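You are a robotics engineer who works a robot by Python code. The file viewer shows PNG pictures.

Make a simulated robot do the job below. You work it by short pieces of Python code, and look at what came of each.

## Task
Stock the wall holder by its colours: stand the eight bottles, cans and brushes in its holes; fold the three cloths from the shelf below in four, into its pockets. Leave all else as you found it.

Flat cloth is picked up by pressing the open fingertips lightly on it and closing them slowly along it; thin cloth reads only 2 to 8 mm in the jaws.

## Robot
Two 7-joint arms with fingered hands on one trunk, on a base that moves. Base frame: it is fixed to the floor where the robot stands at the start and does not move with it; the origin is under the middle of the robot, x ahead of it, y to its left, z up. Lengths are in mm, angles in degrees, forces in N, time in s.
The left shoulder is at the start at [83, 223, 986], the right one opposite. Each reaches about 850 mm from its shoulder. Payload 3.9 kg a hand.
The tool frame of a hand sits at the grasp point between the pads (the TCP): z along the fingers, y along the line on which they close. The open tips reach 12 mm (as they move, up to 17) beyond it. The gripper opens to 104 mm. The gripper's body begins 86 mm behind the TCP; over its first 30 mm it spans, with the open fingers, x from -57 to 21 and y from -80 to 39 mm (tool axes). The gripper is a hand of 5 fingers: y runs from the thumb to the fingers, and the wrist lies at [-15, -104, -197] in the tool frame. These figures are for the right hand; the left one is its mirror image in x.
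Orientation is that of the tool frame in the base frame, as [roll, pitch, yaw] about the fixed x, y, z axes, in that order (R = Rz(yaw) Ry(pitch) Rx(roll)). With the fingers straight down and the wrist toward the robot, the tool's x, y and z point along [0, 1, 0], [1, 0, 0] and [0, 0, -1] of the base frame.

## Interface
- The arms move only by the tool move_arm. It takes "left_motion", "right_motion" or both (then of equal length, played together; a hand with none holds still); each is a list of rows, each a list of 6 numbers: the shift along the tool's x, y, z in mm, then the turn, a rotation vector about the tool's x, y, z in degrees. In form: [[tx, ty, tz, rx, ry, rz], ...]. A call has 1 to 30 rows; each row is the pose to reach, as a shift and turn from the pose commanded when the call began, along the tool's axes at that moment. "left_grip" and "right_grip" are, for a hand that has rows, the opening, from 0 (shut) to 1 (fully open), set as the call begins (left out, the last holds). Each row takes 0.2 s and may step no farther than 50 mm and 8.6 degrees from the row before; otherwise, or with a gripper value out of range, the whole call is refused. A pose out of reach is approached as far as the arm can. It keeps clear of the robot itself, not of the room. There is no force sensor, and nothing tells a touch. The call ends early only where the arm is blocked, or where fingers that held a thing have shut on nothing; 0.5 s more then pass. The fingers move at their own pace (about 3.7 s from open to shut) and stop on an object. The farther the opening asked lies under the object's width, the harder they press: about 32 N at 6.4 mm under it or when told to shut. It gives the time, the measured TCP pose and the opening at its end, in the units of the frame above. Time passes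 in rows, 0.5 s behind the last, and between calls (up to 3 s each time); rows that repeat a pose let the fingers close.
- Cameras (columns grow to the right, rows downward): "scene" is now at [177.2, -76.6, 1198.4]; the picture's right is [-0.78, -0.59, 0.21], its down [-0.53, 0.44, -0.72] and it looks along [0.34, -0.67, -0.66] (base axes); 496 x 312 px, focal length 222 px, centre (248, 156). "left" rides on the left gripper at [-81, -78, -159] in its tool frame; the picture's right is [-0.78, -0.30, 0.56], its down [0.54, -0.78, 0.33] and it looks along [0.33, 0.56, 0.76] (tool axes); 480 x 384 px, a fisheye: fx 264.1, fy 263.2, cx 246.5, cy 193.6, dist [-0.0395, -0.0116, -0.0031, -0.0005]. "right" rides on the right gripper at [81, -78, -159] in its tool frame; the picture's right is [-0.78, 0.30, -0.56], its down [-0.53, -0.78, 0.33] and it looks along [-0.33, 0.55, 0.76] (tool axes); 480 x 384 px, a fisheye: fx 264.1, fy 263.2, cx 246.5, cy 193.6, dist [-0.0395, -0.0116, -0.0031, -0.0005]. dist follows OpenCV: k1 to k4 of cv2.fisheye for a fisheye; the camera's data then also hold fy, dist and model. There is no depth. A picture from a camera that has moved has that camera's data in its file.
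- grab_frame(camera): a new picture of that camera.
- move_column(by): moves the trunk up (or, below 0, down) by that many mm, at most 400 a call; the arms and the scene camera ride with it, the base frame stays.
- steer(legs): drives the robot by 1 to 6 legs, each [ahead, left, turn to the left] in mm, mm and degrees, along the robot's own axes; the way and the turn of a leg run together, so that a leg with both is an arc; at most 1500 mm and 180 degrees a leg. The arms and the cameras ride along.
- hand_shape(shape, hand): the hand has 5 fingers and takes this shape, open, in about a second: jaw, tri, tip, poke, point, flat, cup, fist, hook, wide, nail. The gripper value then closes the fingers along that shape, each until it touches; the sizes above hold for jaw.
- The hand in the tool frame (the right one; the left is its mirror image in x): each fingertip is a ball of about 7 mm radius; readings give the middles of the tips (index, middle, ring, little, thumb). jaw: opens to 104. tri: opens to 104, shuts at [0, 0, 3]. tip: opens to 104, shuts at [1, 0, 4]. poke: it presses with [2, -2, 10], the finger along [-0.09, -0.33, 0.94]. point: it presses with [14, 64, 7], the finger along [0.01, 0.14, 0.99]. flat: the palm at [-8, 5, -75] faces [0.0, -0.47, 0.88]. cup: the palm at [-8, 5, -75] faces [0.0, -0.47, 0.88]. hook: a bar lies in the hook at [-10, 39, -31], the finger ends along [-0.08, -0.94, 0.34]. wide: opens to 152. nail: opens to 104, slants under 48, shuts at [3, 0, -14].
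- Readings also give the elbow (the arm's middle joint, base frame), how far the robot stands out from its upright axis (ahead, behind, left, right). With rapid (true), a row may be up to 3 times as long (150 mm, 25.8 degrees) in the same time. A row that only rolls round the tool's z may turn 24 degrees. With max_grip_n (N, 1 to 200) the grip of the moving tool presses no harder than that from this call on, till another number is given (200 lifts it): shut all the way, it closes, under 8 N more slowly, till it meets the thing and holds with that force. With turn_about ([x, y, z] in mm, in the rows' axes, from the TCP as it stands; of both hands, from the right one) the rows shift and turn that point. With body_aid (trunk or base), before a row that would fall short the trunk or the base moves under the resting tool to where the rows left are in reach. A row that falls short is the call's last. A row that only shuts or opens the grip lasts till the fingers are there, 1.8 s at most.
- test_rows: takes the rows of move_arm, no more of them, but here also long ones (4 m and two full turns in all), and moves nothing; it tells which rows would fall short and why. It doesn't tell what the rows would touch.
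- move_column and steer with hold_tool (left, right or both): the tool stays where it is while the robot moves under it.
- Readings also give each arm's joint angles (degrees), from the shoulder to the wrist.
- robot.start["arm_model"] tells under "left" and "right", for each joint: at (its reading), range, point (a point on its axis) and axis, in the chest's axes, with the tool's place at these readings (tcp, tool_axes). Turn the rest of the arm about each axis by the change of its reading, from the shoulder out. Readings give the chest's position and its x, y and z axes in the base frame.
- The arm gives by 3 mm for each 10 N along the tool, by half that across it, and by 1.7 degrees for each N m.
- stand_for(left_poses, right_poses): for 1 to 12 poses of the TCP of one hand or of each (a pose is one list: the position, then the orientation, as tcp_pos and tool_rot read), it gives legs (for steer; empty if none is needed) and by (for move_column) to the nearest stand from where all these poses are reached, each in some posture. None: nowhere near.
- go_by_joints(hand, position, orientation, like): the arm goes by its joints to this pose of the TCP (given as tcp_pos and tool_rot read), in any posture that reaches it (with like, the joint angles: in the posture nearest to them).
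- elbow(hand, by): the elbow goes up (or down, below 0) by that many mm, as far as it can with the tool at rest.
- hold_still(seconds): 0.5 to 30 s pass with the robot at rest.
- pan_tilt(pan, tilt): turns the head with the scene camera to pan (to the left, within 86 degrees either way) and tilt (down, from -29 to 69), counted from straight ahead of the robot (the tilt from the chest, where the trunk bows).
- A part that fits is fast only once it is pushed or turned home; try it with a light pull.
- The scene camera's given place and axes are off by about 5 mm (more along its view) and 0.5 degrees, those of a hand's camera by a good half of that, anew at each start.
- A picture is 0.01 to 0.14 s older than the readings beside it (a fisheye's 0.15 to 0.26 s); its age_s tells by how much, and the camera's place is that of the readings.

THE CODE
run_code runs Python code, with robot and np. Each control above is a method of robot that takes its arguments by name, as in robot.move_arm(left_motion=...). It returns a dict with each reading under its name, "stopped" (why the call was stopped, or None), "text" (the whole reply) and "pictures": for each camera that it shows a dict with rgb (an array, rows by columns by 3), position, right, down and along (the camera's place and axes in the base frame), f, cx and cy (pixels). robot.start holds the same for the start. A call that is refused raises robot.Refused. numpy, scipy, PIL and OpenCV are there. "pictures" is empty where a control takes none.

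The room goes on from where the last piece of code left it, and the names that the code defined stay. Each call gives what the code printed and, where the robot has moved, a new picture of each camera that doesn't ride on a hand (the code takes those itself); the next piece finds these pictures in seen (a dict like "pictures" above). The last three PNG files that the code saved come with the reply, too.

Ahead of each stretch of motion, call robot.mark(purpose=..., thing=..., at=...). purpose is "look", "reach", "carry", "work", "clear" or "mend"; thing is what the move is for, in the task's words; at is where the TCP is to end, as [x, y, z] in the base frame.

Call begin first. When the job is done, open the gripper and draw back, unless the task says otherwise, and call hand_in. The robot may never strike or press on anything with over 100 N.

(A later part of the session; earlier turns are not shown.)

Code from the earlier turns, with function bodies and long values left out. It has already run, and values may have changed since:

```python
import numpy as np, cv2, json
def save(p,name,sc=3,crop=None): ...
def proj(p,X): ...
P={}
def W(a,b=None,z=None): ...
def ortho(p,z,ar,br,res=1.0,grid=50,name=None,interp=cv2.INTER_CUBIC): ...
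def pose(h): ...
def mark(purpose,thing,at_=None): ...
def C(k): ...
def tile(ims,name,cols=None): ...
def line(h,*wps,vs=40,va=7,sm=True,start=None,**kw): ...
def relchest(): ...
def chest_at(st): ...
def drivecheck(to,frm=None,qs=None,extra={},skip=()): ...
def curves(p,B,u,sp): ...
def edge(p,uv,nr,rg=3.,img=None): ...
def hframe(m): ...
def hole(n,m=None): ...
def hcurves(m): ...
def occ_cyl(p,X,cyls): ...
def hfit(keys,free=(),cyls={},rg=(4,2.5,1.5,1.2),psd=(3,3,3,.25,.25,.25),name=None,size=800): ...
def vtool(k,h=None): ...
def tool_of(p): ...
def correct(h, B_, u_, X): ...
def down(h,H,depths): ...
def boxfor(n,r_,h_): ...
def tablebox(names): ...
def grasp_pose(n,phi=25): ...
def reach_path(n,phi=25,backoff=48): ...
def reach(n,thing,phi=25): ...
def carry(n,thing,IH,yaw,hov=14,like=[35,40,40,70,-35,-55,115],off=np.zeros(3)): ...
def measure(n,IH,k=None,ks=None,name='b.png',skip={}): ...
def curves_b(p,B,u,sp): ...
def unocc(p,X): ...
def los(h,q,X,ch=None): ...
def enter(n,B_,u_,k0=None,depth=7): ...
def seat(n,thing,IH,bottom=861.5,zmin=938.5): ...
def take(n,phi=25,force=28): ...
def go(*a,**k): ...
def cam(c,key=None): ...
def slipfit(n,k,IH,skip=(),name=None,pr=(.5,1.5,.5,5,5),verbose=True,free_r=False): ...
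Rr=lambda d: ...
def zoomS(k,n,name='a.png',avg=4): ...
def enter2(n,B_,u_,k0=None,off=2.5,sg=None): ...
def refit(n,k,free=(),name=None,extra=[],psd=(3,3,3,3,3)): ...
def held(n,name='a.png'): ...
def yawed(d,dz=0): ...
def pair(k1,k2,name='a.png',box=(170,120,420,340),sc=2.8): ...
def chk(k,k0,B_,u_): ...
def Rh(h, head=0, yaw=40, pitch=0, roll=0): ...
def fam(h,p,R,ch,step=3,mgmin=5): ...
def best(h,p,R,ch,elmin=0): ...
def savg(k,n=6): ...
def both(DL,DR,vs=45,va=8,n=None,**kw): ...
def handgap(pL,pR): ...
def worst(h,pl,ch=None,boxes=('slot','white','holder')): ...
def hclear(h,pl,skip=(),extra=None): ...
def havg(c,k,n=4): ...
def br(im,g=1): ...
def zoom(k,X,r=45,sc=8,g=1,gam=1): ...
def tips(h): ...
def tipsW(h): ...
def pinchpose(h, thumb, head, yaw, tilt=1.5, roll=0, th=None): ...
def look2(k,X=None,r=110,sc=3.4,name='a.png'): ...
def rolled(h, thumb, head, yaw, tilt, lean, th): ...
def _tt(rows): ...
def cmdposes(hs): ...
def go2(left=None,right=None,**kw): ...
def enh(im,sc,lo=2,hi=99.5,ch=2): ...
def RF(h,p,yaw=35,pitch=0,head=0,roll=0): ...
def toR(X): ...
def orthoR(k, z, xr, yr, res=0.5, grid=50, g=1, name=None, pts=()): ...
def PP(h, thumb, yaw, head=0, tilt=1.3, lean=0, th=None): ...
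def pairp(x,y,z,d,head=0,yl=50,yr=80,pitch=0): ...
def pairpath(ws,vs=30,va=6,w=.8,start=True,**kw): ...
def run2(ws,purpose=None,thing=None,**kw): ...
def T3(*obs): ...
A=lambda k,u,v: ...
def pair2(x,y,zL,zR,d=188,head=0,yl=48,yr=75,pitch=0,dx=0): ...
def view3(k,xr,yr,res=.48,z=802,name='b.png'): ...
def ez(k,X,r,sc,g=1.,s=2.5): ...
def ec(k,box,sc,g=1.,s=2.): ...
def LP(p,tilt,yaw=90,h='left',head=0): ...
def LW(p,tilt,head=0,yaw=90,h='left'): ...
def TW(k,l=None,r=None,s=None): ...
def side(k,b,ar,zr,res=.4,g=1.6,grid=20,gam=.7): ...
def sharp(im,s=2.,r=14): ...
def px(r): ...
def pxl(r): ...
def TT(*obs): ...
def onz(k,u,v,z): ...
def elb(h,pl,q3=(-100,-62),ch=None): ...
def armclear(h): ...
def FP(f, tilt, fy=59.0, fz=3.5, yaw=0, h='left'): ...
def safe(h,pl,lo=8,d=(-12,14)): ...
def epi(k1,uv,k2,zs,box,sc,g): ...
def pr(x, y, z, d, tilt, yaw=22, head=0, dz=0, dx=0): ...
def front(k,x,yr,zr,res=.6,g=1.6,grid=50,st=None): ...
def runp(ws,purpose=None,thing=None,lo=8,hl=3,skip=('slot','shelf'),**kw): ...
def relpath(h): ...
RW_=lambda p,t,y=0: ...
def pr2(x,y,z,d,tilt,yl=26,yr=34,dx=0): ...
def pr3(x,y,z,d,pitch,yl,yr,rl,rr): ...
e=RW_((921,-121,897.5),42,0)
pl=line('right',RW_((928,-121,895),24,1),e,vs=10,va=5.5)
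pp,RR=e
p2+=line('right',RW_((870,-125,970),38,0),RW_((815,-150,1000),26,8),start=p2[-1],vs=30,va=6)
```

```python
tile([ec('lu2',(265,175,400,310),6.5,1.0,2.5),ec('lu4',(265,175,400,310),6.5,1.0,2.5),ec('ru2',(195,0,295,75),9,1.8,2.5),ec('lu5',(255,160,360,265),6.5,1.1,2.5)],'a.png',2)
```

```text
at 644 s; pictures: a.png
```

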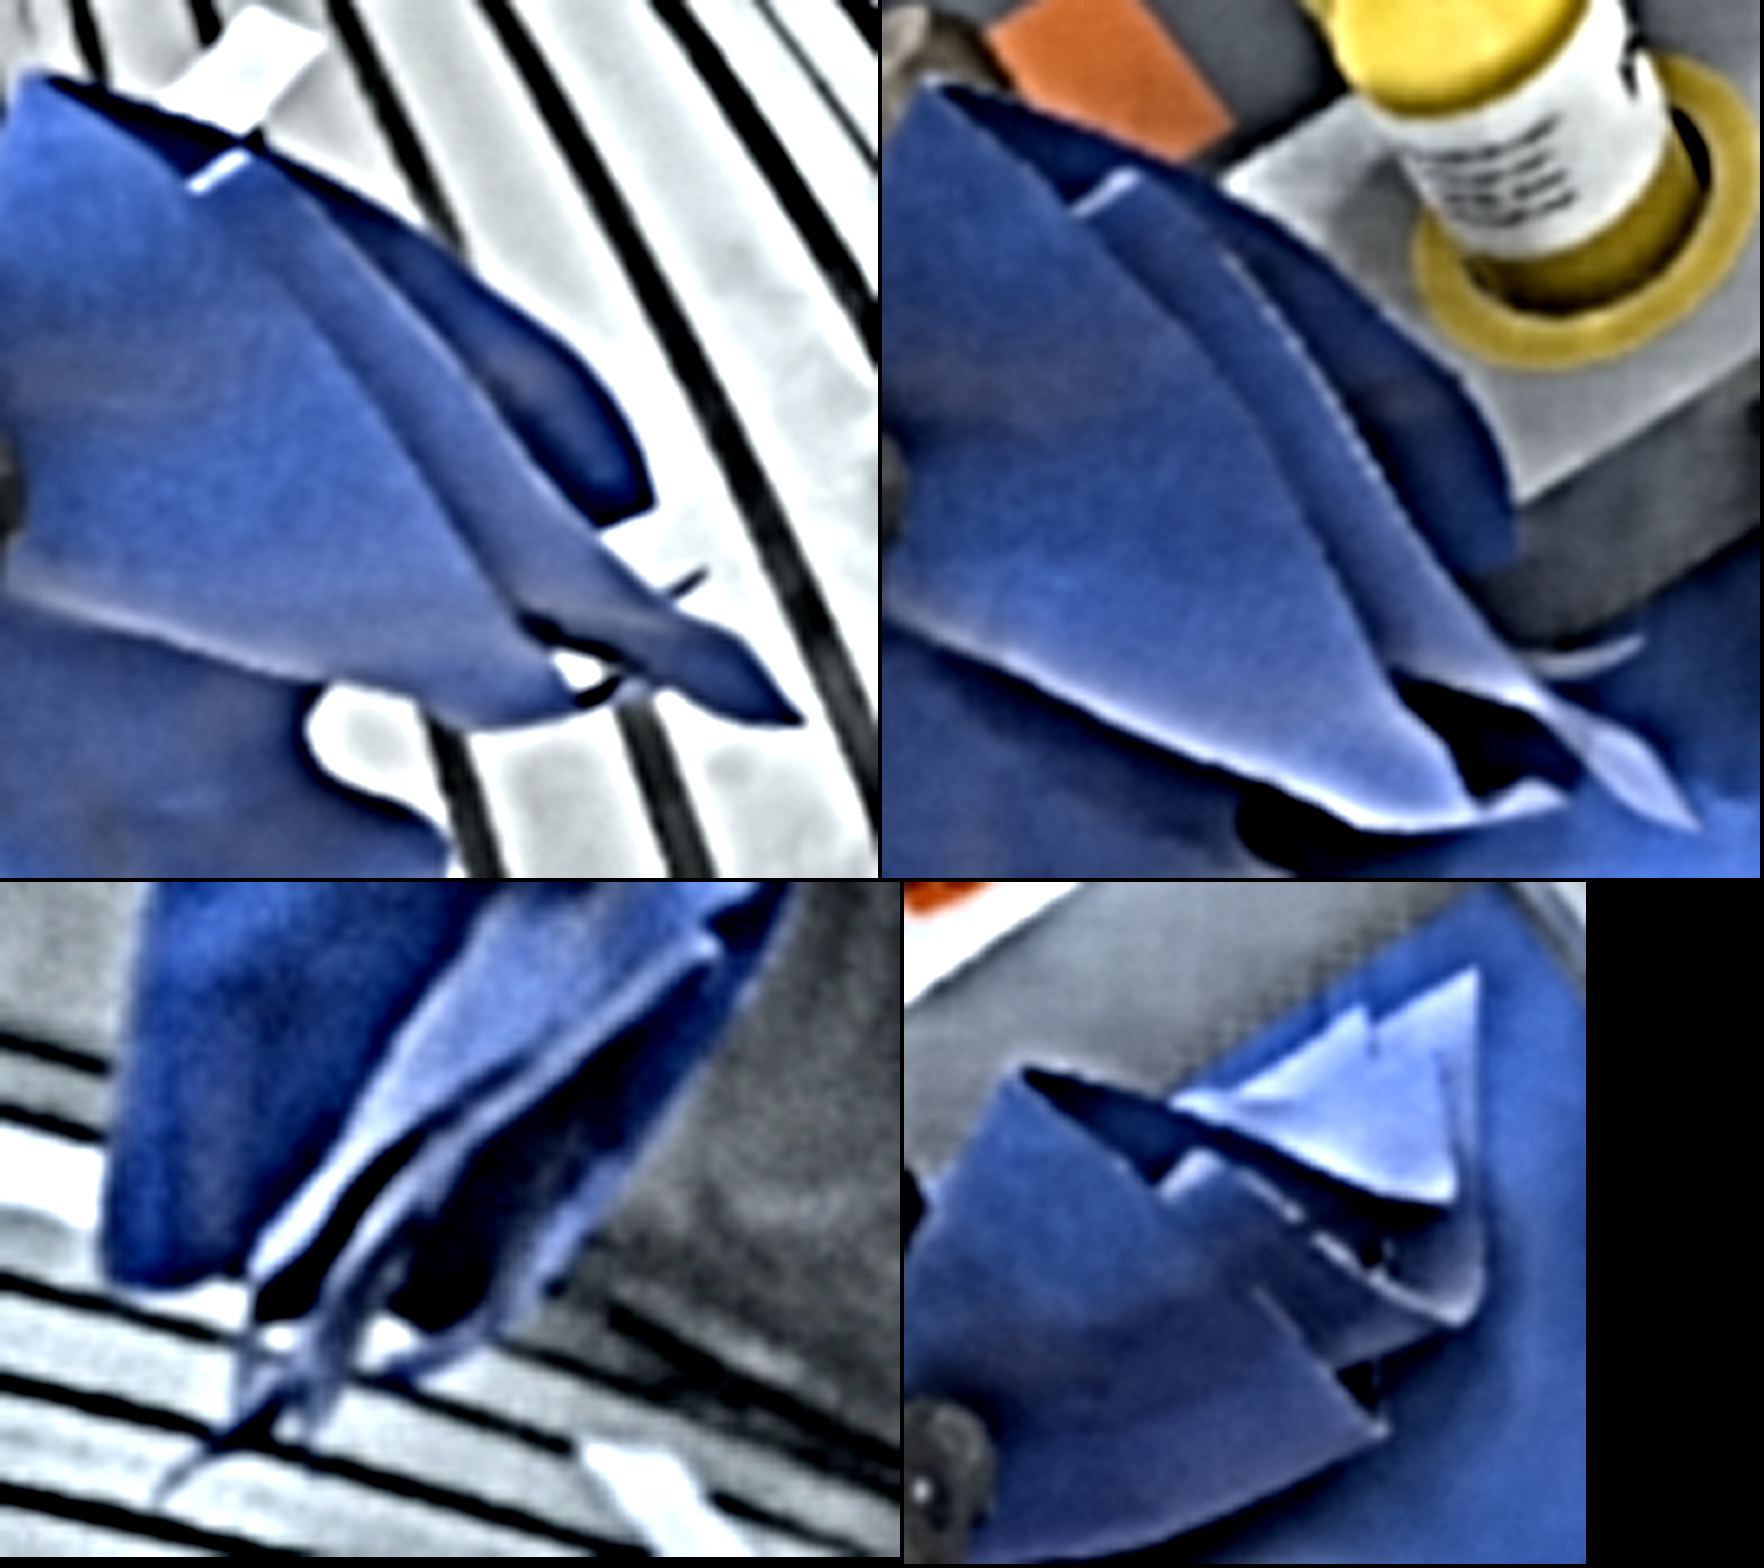

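```python
def heights(keys,ar,br_,zs=np.arange(852,915,2.),res=2.):
    # plane sweep on the cloth's shading
    a=np.arange(ar[1],ar[0],-res);b=np.arange(br_[1],br_[0],-res);A,B=np.meshgrid(a,b,indexing='ij');cost=[]
    for z in zs:
        ims=[]
        for k in keys:
            p=C(k);uv=proj(p,W(np.stack([A,B,np.full_like(A,z)],-1))).astype(np.float32);im=cv2.remap(p['rgb'].astype(np.float32),uv[...,0],uv[...,1],cv2.INTER_LINEAR).mean(2)
            im=np.log(im+8);im-=cv2.GaussianBlur(im,(0,0),6);ims.append(im)
        cost.append(cv2.GaussianBlur(np.var(ims,0),(0,0),3))
    return a,b,zs[np.argmin(cost,0)]
print('blue FL corner',TT(('ru53',*px((822,170))),('lu53',*pxl((405,447))),('u51',142.3,129.3)))
tile([epi('ru53',px((885,275)),'lu53',range(855,905,10),(235,160,335,300),6,1.0),epi('ru53',px((885,275)),'ru52',range(855,905,10),(0,120,140,260),6,1.6)],'a.png')
print('yellow FR loop',TT(('ru53',830/3.8,60+785/3.8),('lu53',245+(1680-992)/7.5,60+185/7.5)))
tile([ec('lu53',(285,15,385,85),9,1.1,2),ec('ru53',(240,225,350,370),5,1.8,2)],'b.png')
```

```text
blue FL corner (array([915.5, 183.8, 875.7]), [1.0, 2.3, 1.6])
yellow FR loop (array([ 899. , -186.9,  888. ]), [0.3, 0.3])
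at 644 s; pictures: a.png, b.png
```

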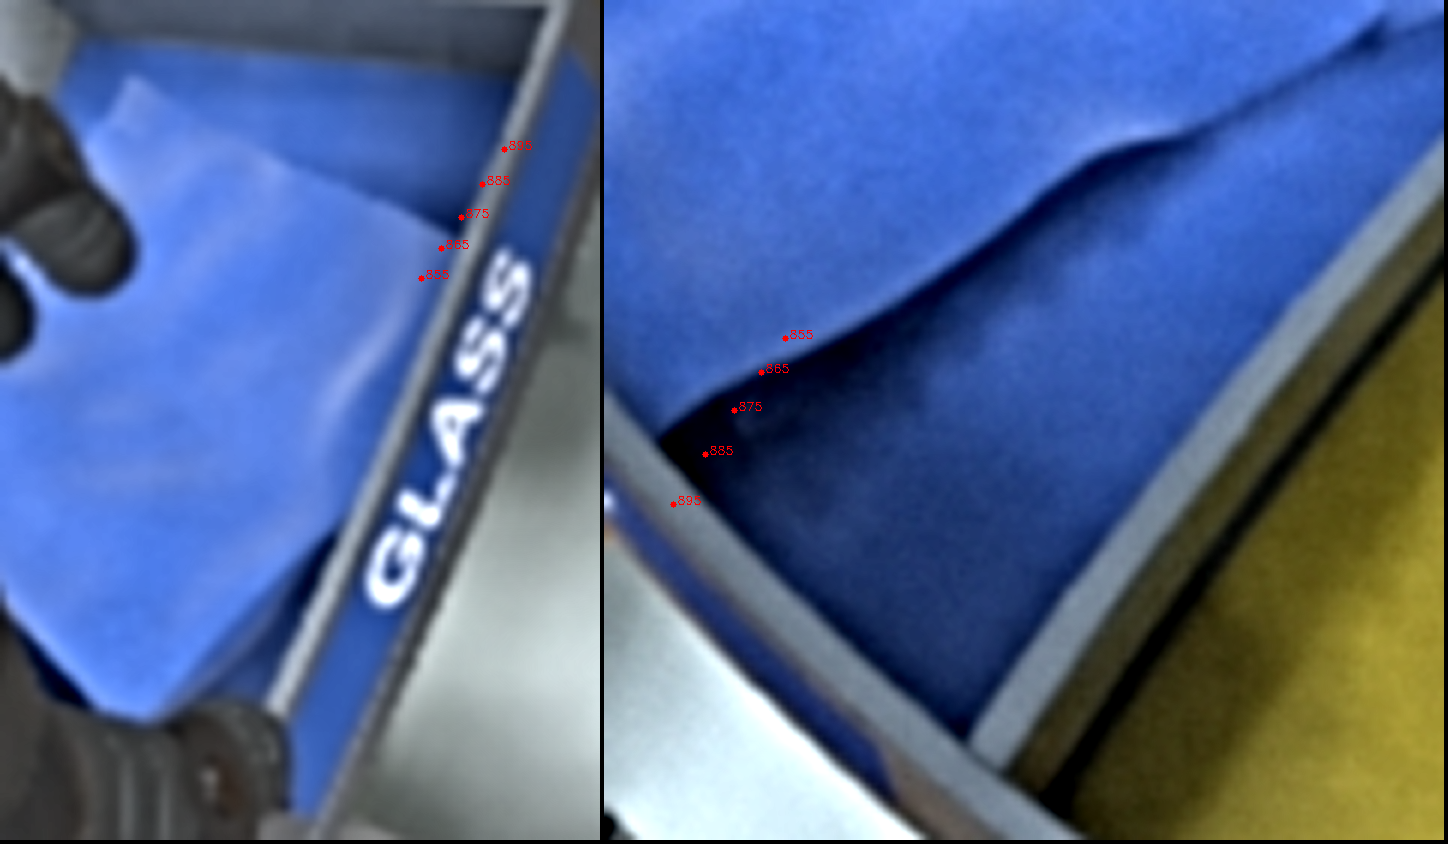

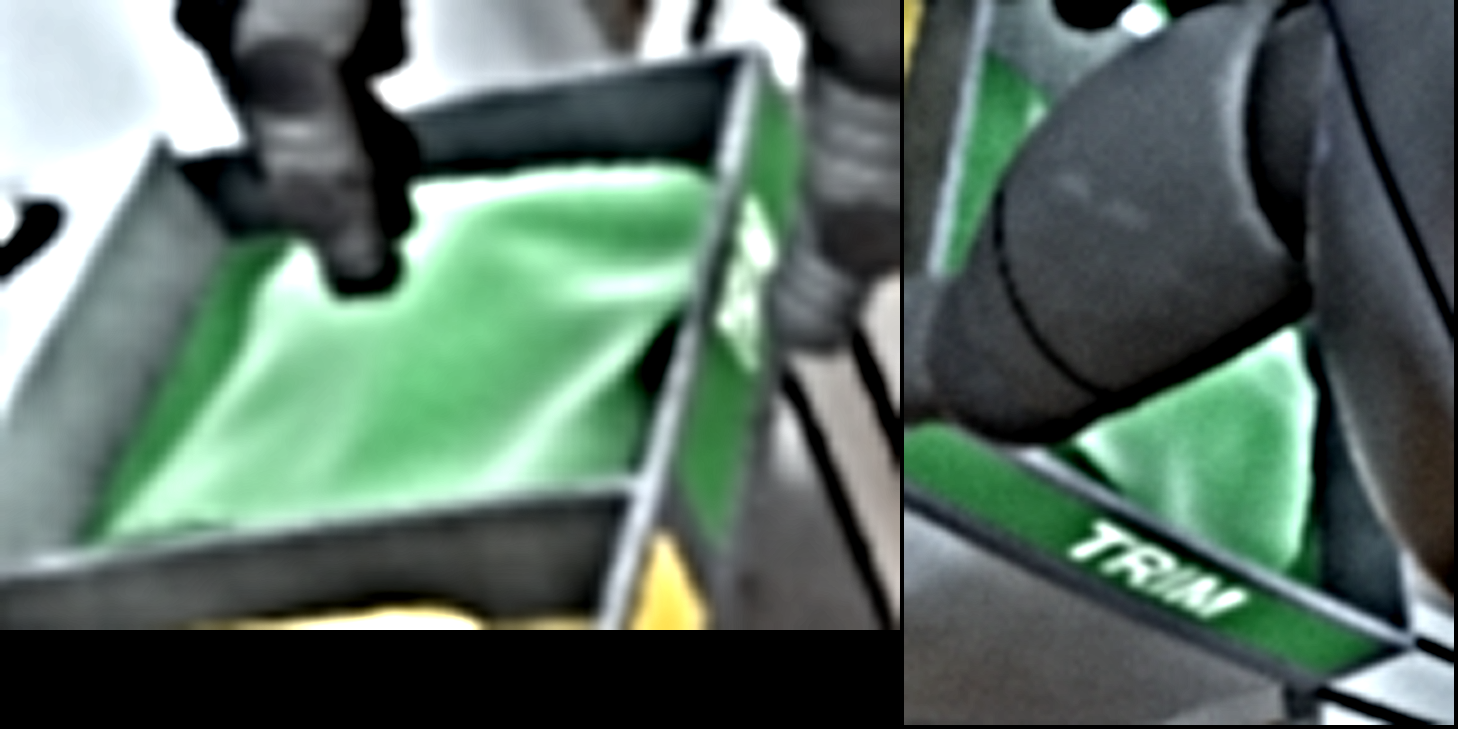

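```python
f1=FP((907,-167,935),10,35.,4.,yaw=0,h='right');f2=FP((907,-167,872),8,35.,4.,yaw=0,h='right')
pl=line('right',f1,f2,vs=18,va=6);pl+=[pl[-1]]*3
p2=line('right',f1,RW_((830,-230,1010),12,20),RW_((780,-385,1045),10,45),start=f2,vs=34,va=7)
print([(x[0]+x[1]@np.array([0,-36,3.])).round() for x in pl[::2]])
allp=pl+p2
if safe('right',allp[::3],d=(-12,25)) and handgap([pose('left')]*len(allp),allp).min()>20 and go2(None,allp,test=True)['text'].startswith('every'):
    mark('work','yellow cloth',f2[0]);go2(None,pl);print(tipsW('right'));mark('clear','yellow cloth',p2[-1][0]);go2(None,p2)
    look2('u54');savg('u54',14);save(br(P['u54']['rgb'],1.5),'b.png',6,(120,0,380,215))
    tile([br(ortho(C(k),865,(840,1080),(-460,210),.5),g) for k,g in(('u54',1.7),('lu54',1.0),('ru54',1.6))],'c.png',1)
```

```text
[array([ 788., -154.,  978.]), array([ 806., -158.,  958.]), array([ 826., -162.,  935.]), array([ 837., -164.,  906.]), array([ 837., -165.,  875.]), array([ 837., -164.,  863.]), array([ 837., -164.,  863.])]
right arm clear [232 226 181 148 145 174 248 290 303]
every row is in reach
right fingertips at the last pose, as now bent (base frame): [[631.0, -608.0, 1047.0], [637.0, -624.0, 1047.0], [644.0, -638.0, 1051.0], [650.0, -653.0, 1063.0], [570.0, -643.0, 1036.0]]
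right at [ 871.3 -164.6  871.6] err [-0.4 -0.1  0.5] 0.3 w 56.2 q [  97.7   23.2 -108.3  103.4   41.8  -70.9   95.4] t 646.4
[[ 906.  -158.3  872.5]
 [ 906.7 -175.6  872.2]
 [ 836.  -164.4  863.8]]
right at [ 779.7 -384.5 1044.6] err [-0.3  0.5 -0.4] 0.3 w 56.2 q [117.3  76.7 -99.  115.4 105.5 -53.1  -6.8] t 650.2
left [ 801.9  145.2 1040.4] w 56.2 [[-5.8, 35.4, 3.9], [11.2, 34.5, 4.1], [0.1, -36.3, 2.7]] tipz [1042.6 1042.3 1031.4]
right [ 780.  -384.7 1044.4] w 56.2 [[6.2, 34.5, 3.8], [-11.1, 35.1, 4.2], [0.3, -36.1, 2.9]] tipz [1046.6 1046.4 1035.3]
at 650 s; pictures: scene, a.png, b.png, c.png
```

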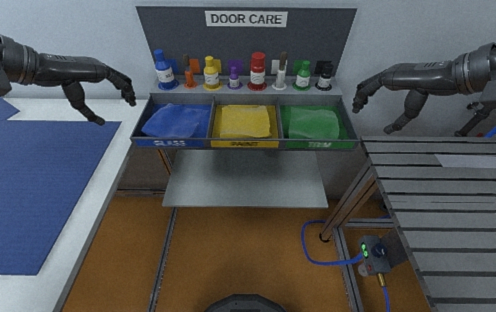

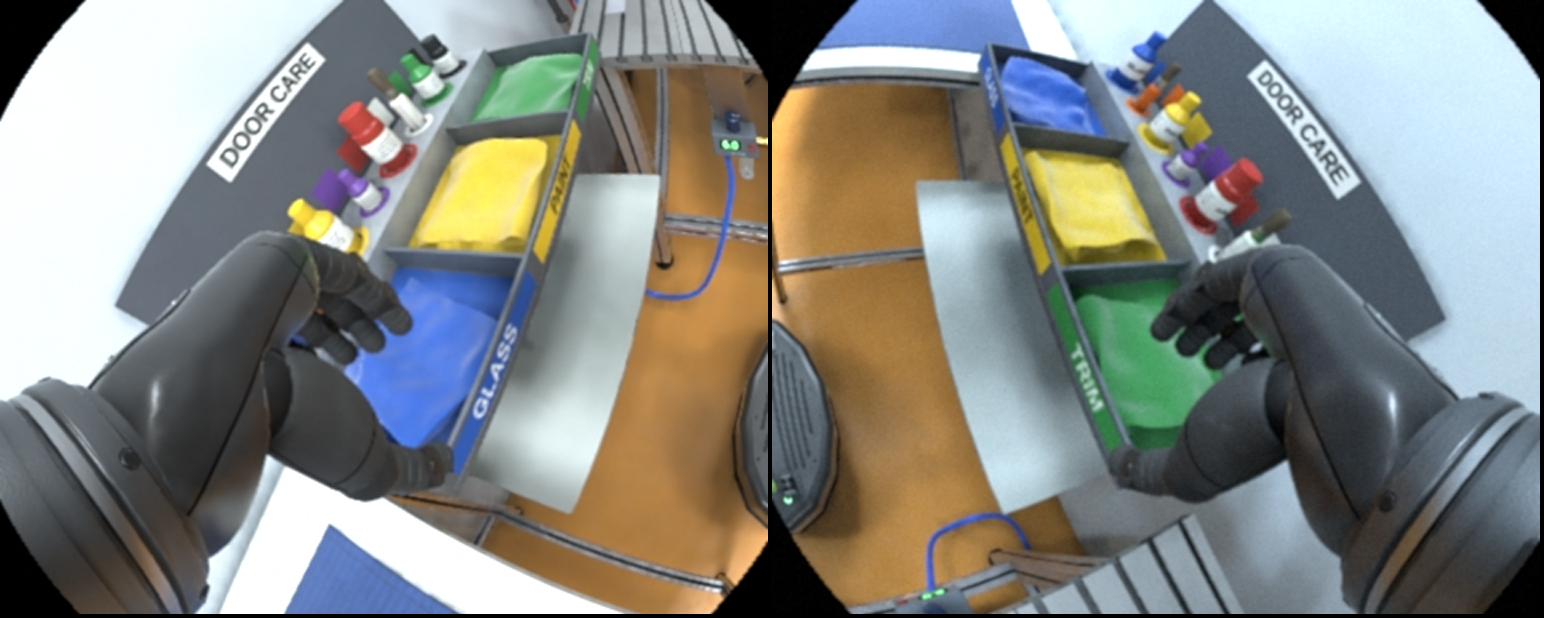

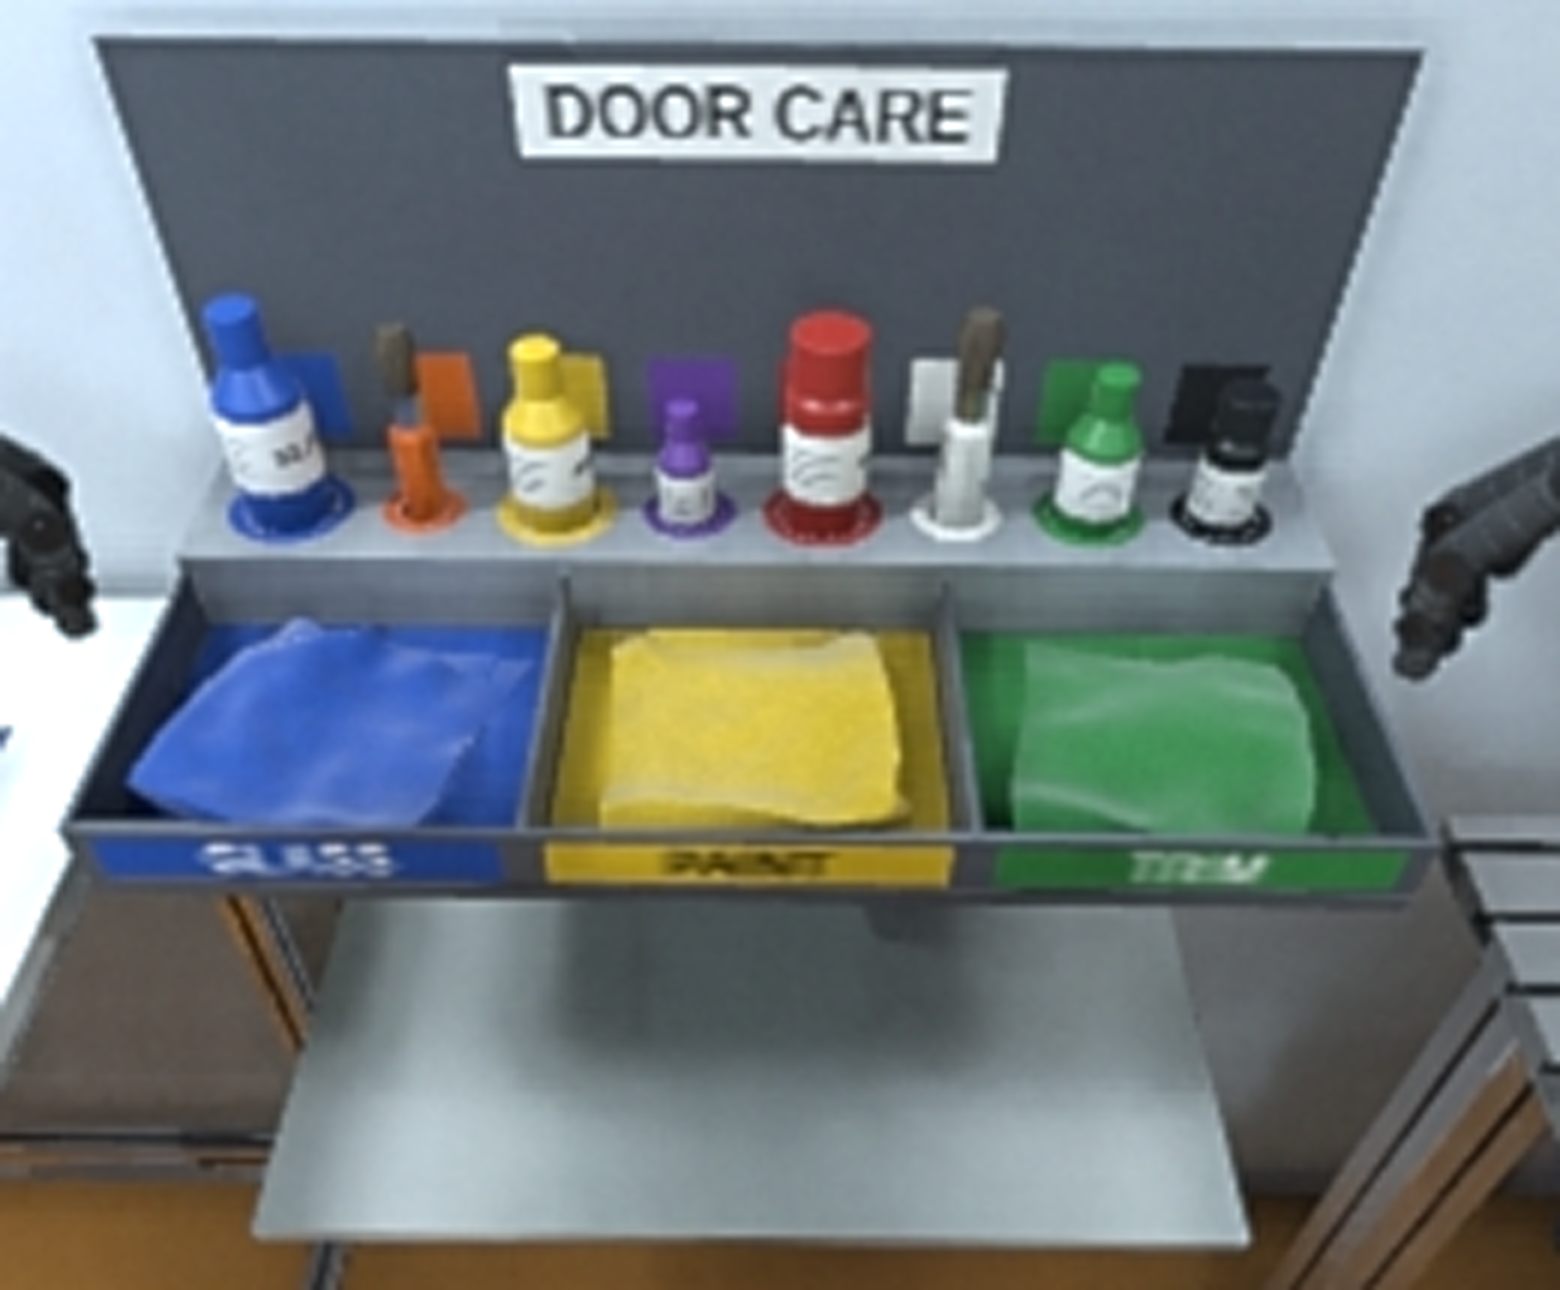

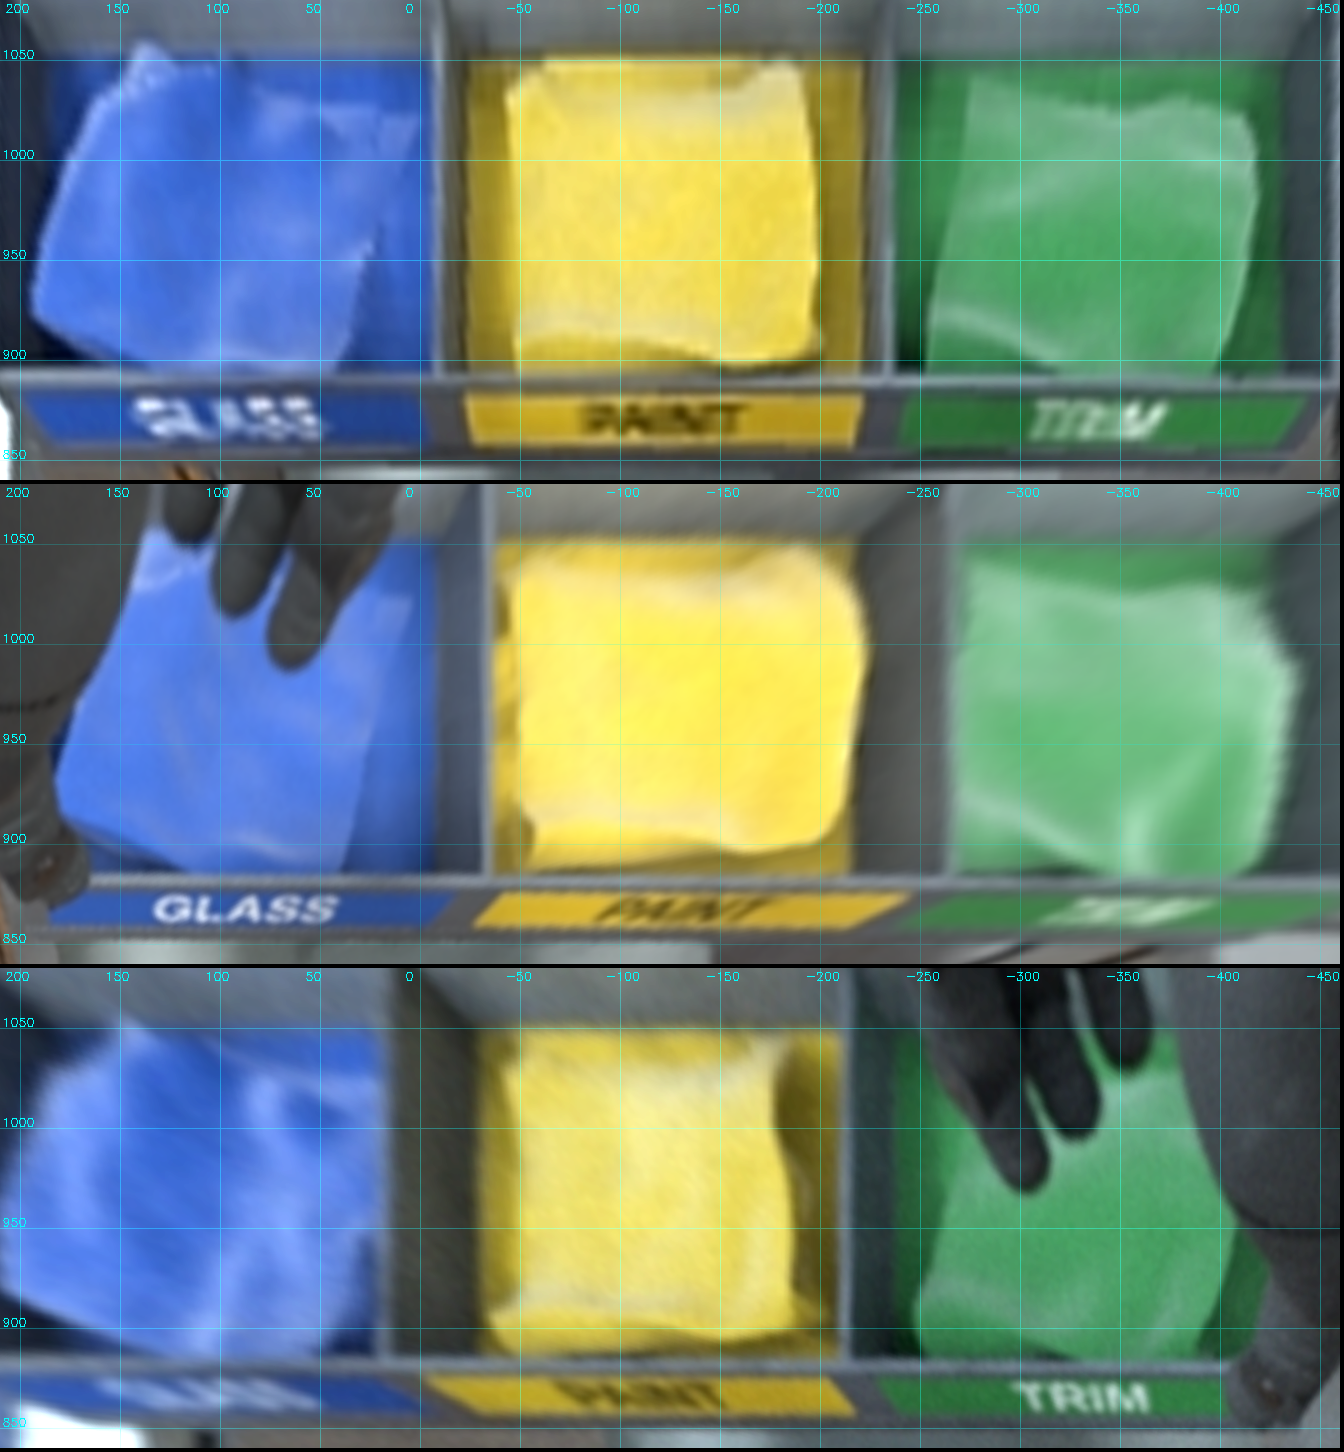

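```python
from PIL import Image
for cam in ["scene","left","right"]:
    r = robot.grab_frame(camera=cam)
    p = r["pictures"][cam]
    im = Image.fromarray(np.asarray(p["rgb"]).astype(np.uint8))
    im = im.resize((im.width*2, im.height*2), Image.LANCZOS)
    im.save(f"final_{cam}.png")
print(r["text"][:1500])
```

```text
taken
at 650 s; pictures: final_scene.png, final_left.png, final_right.png
```

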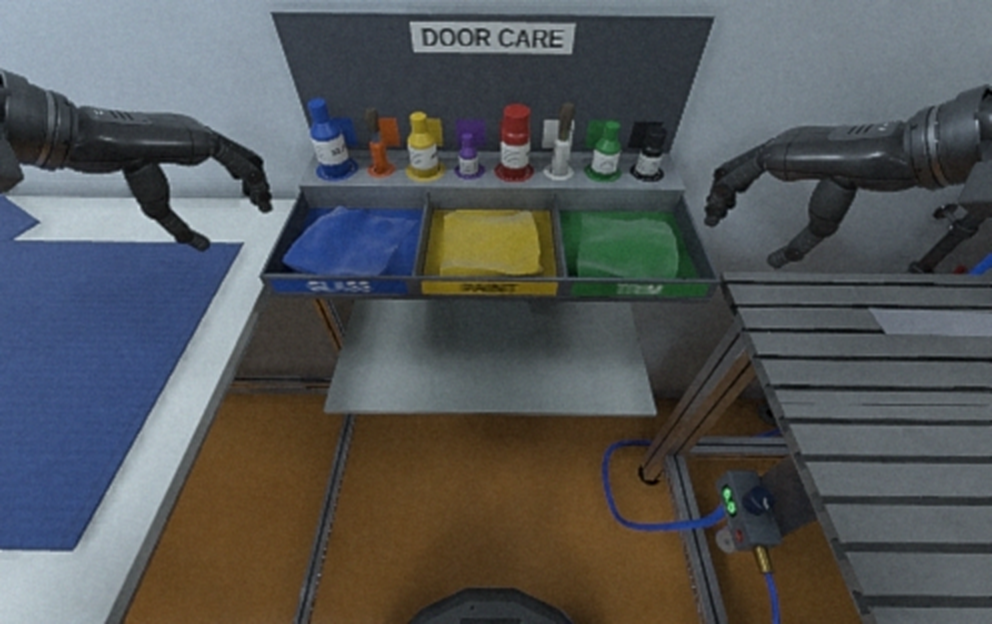

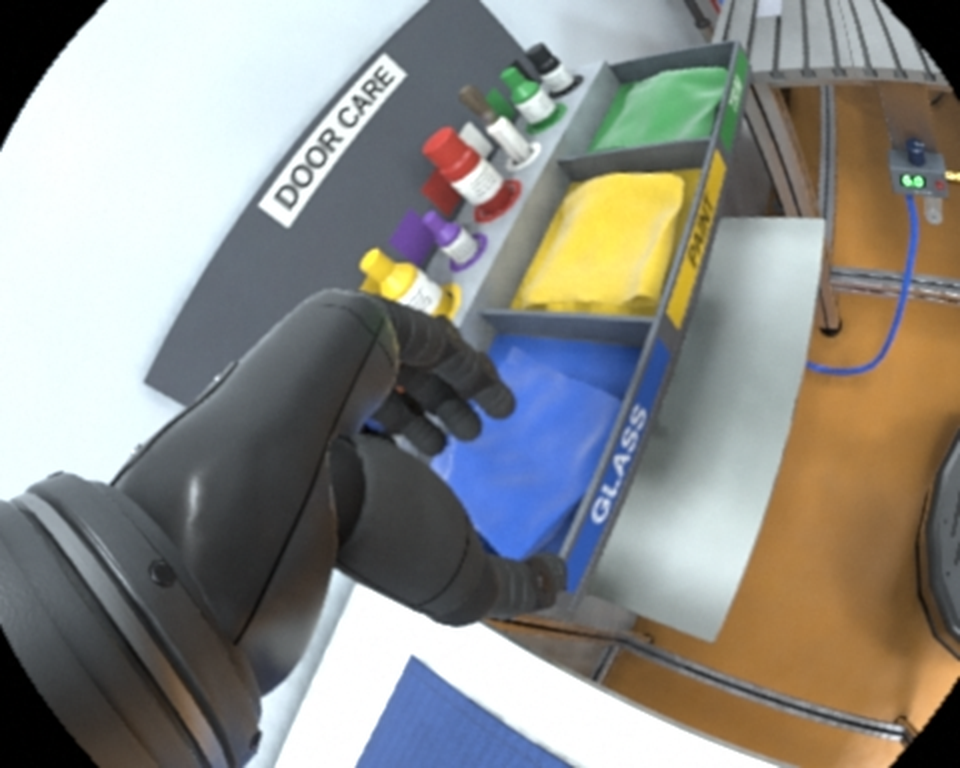

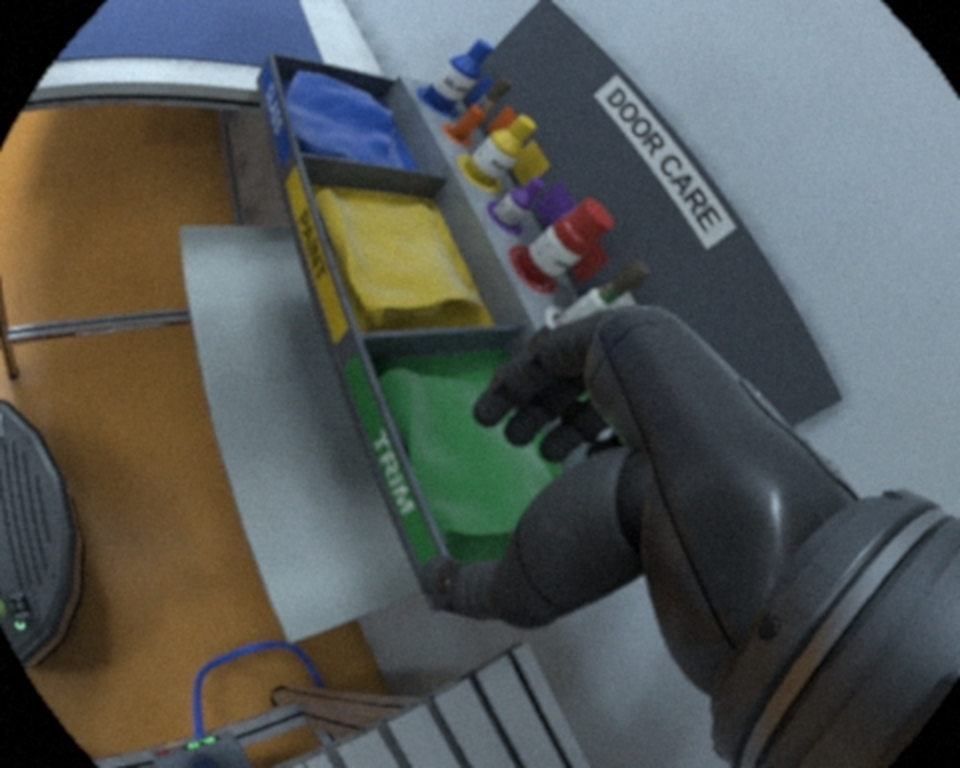

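Request:
hand_in()

```text
Handed in.
```

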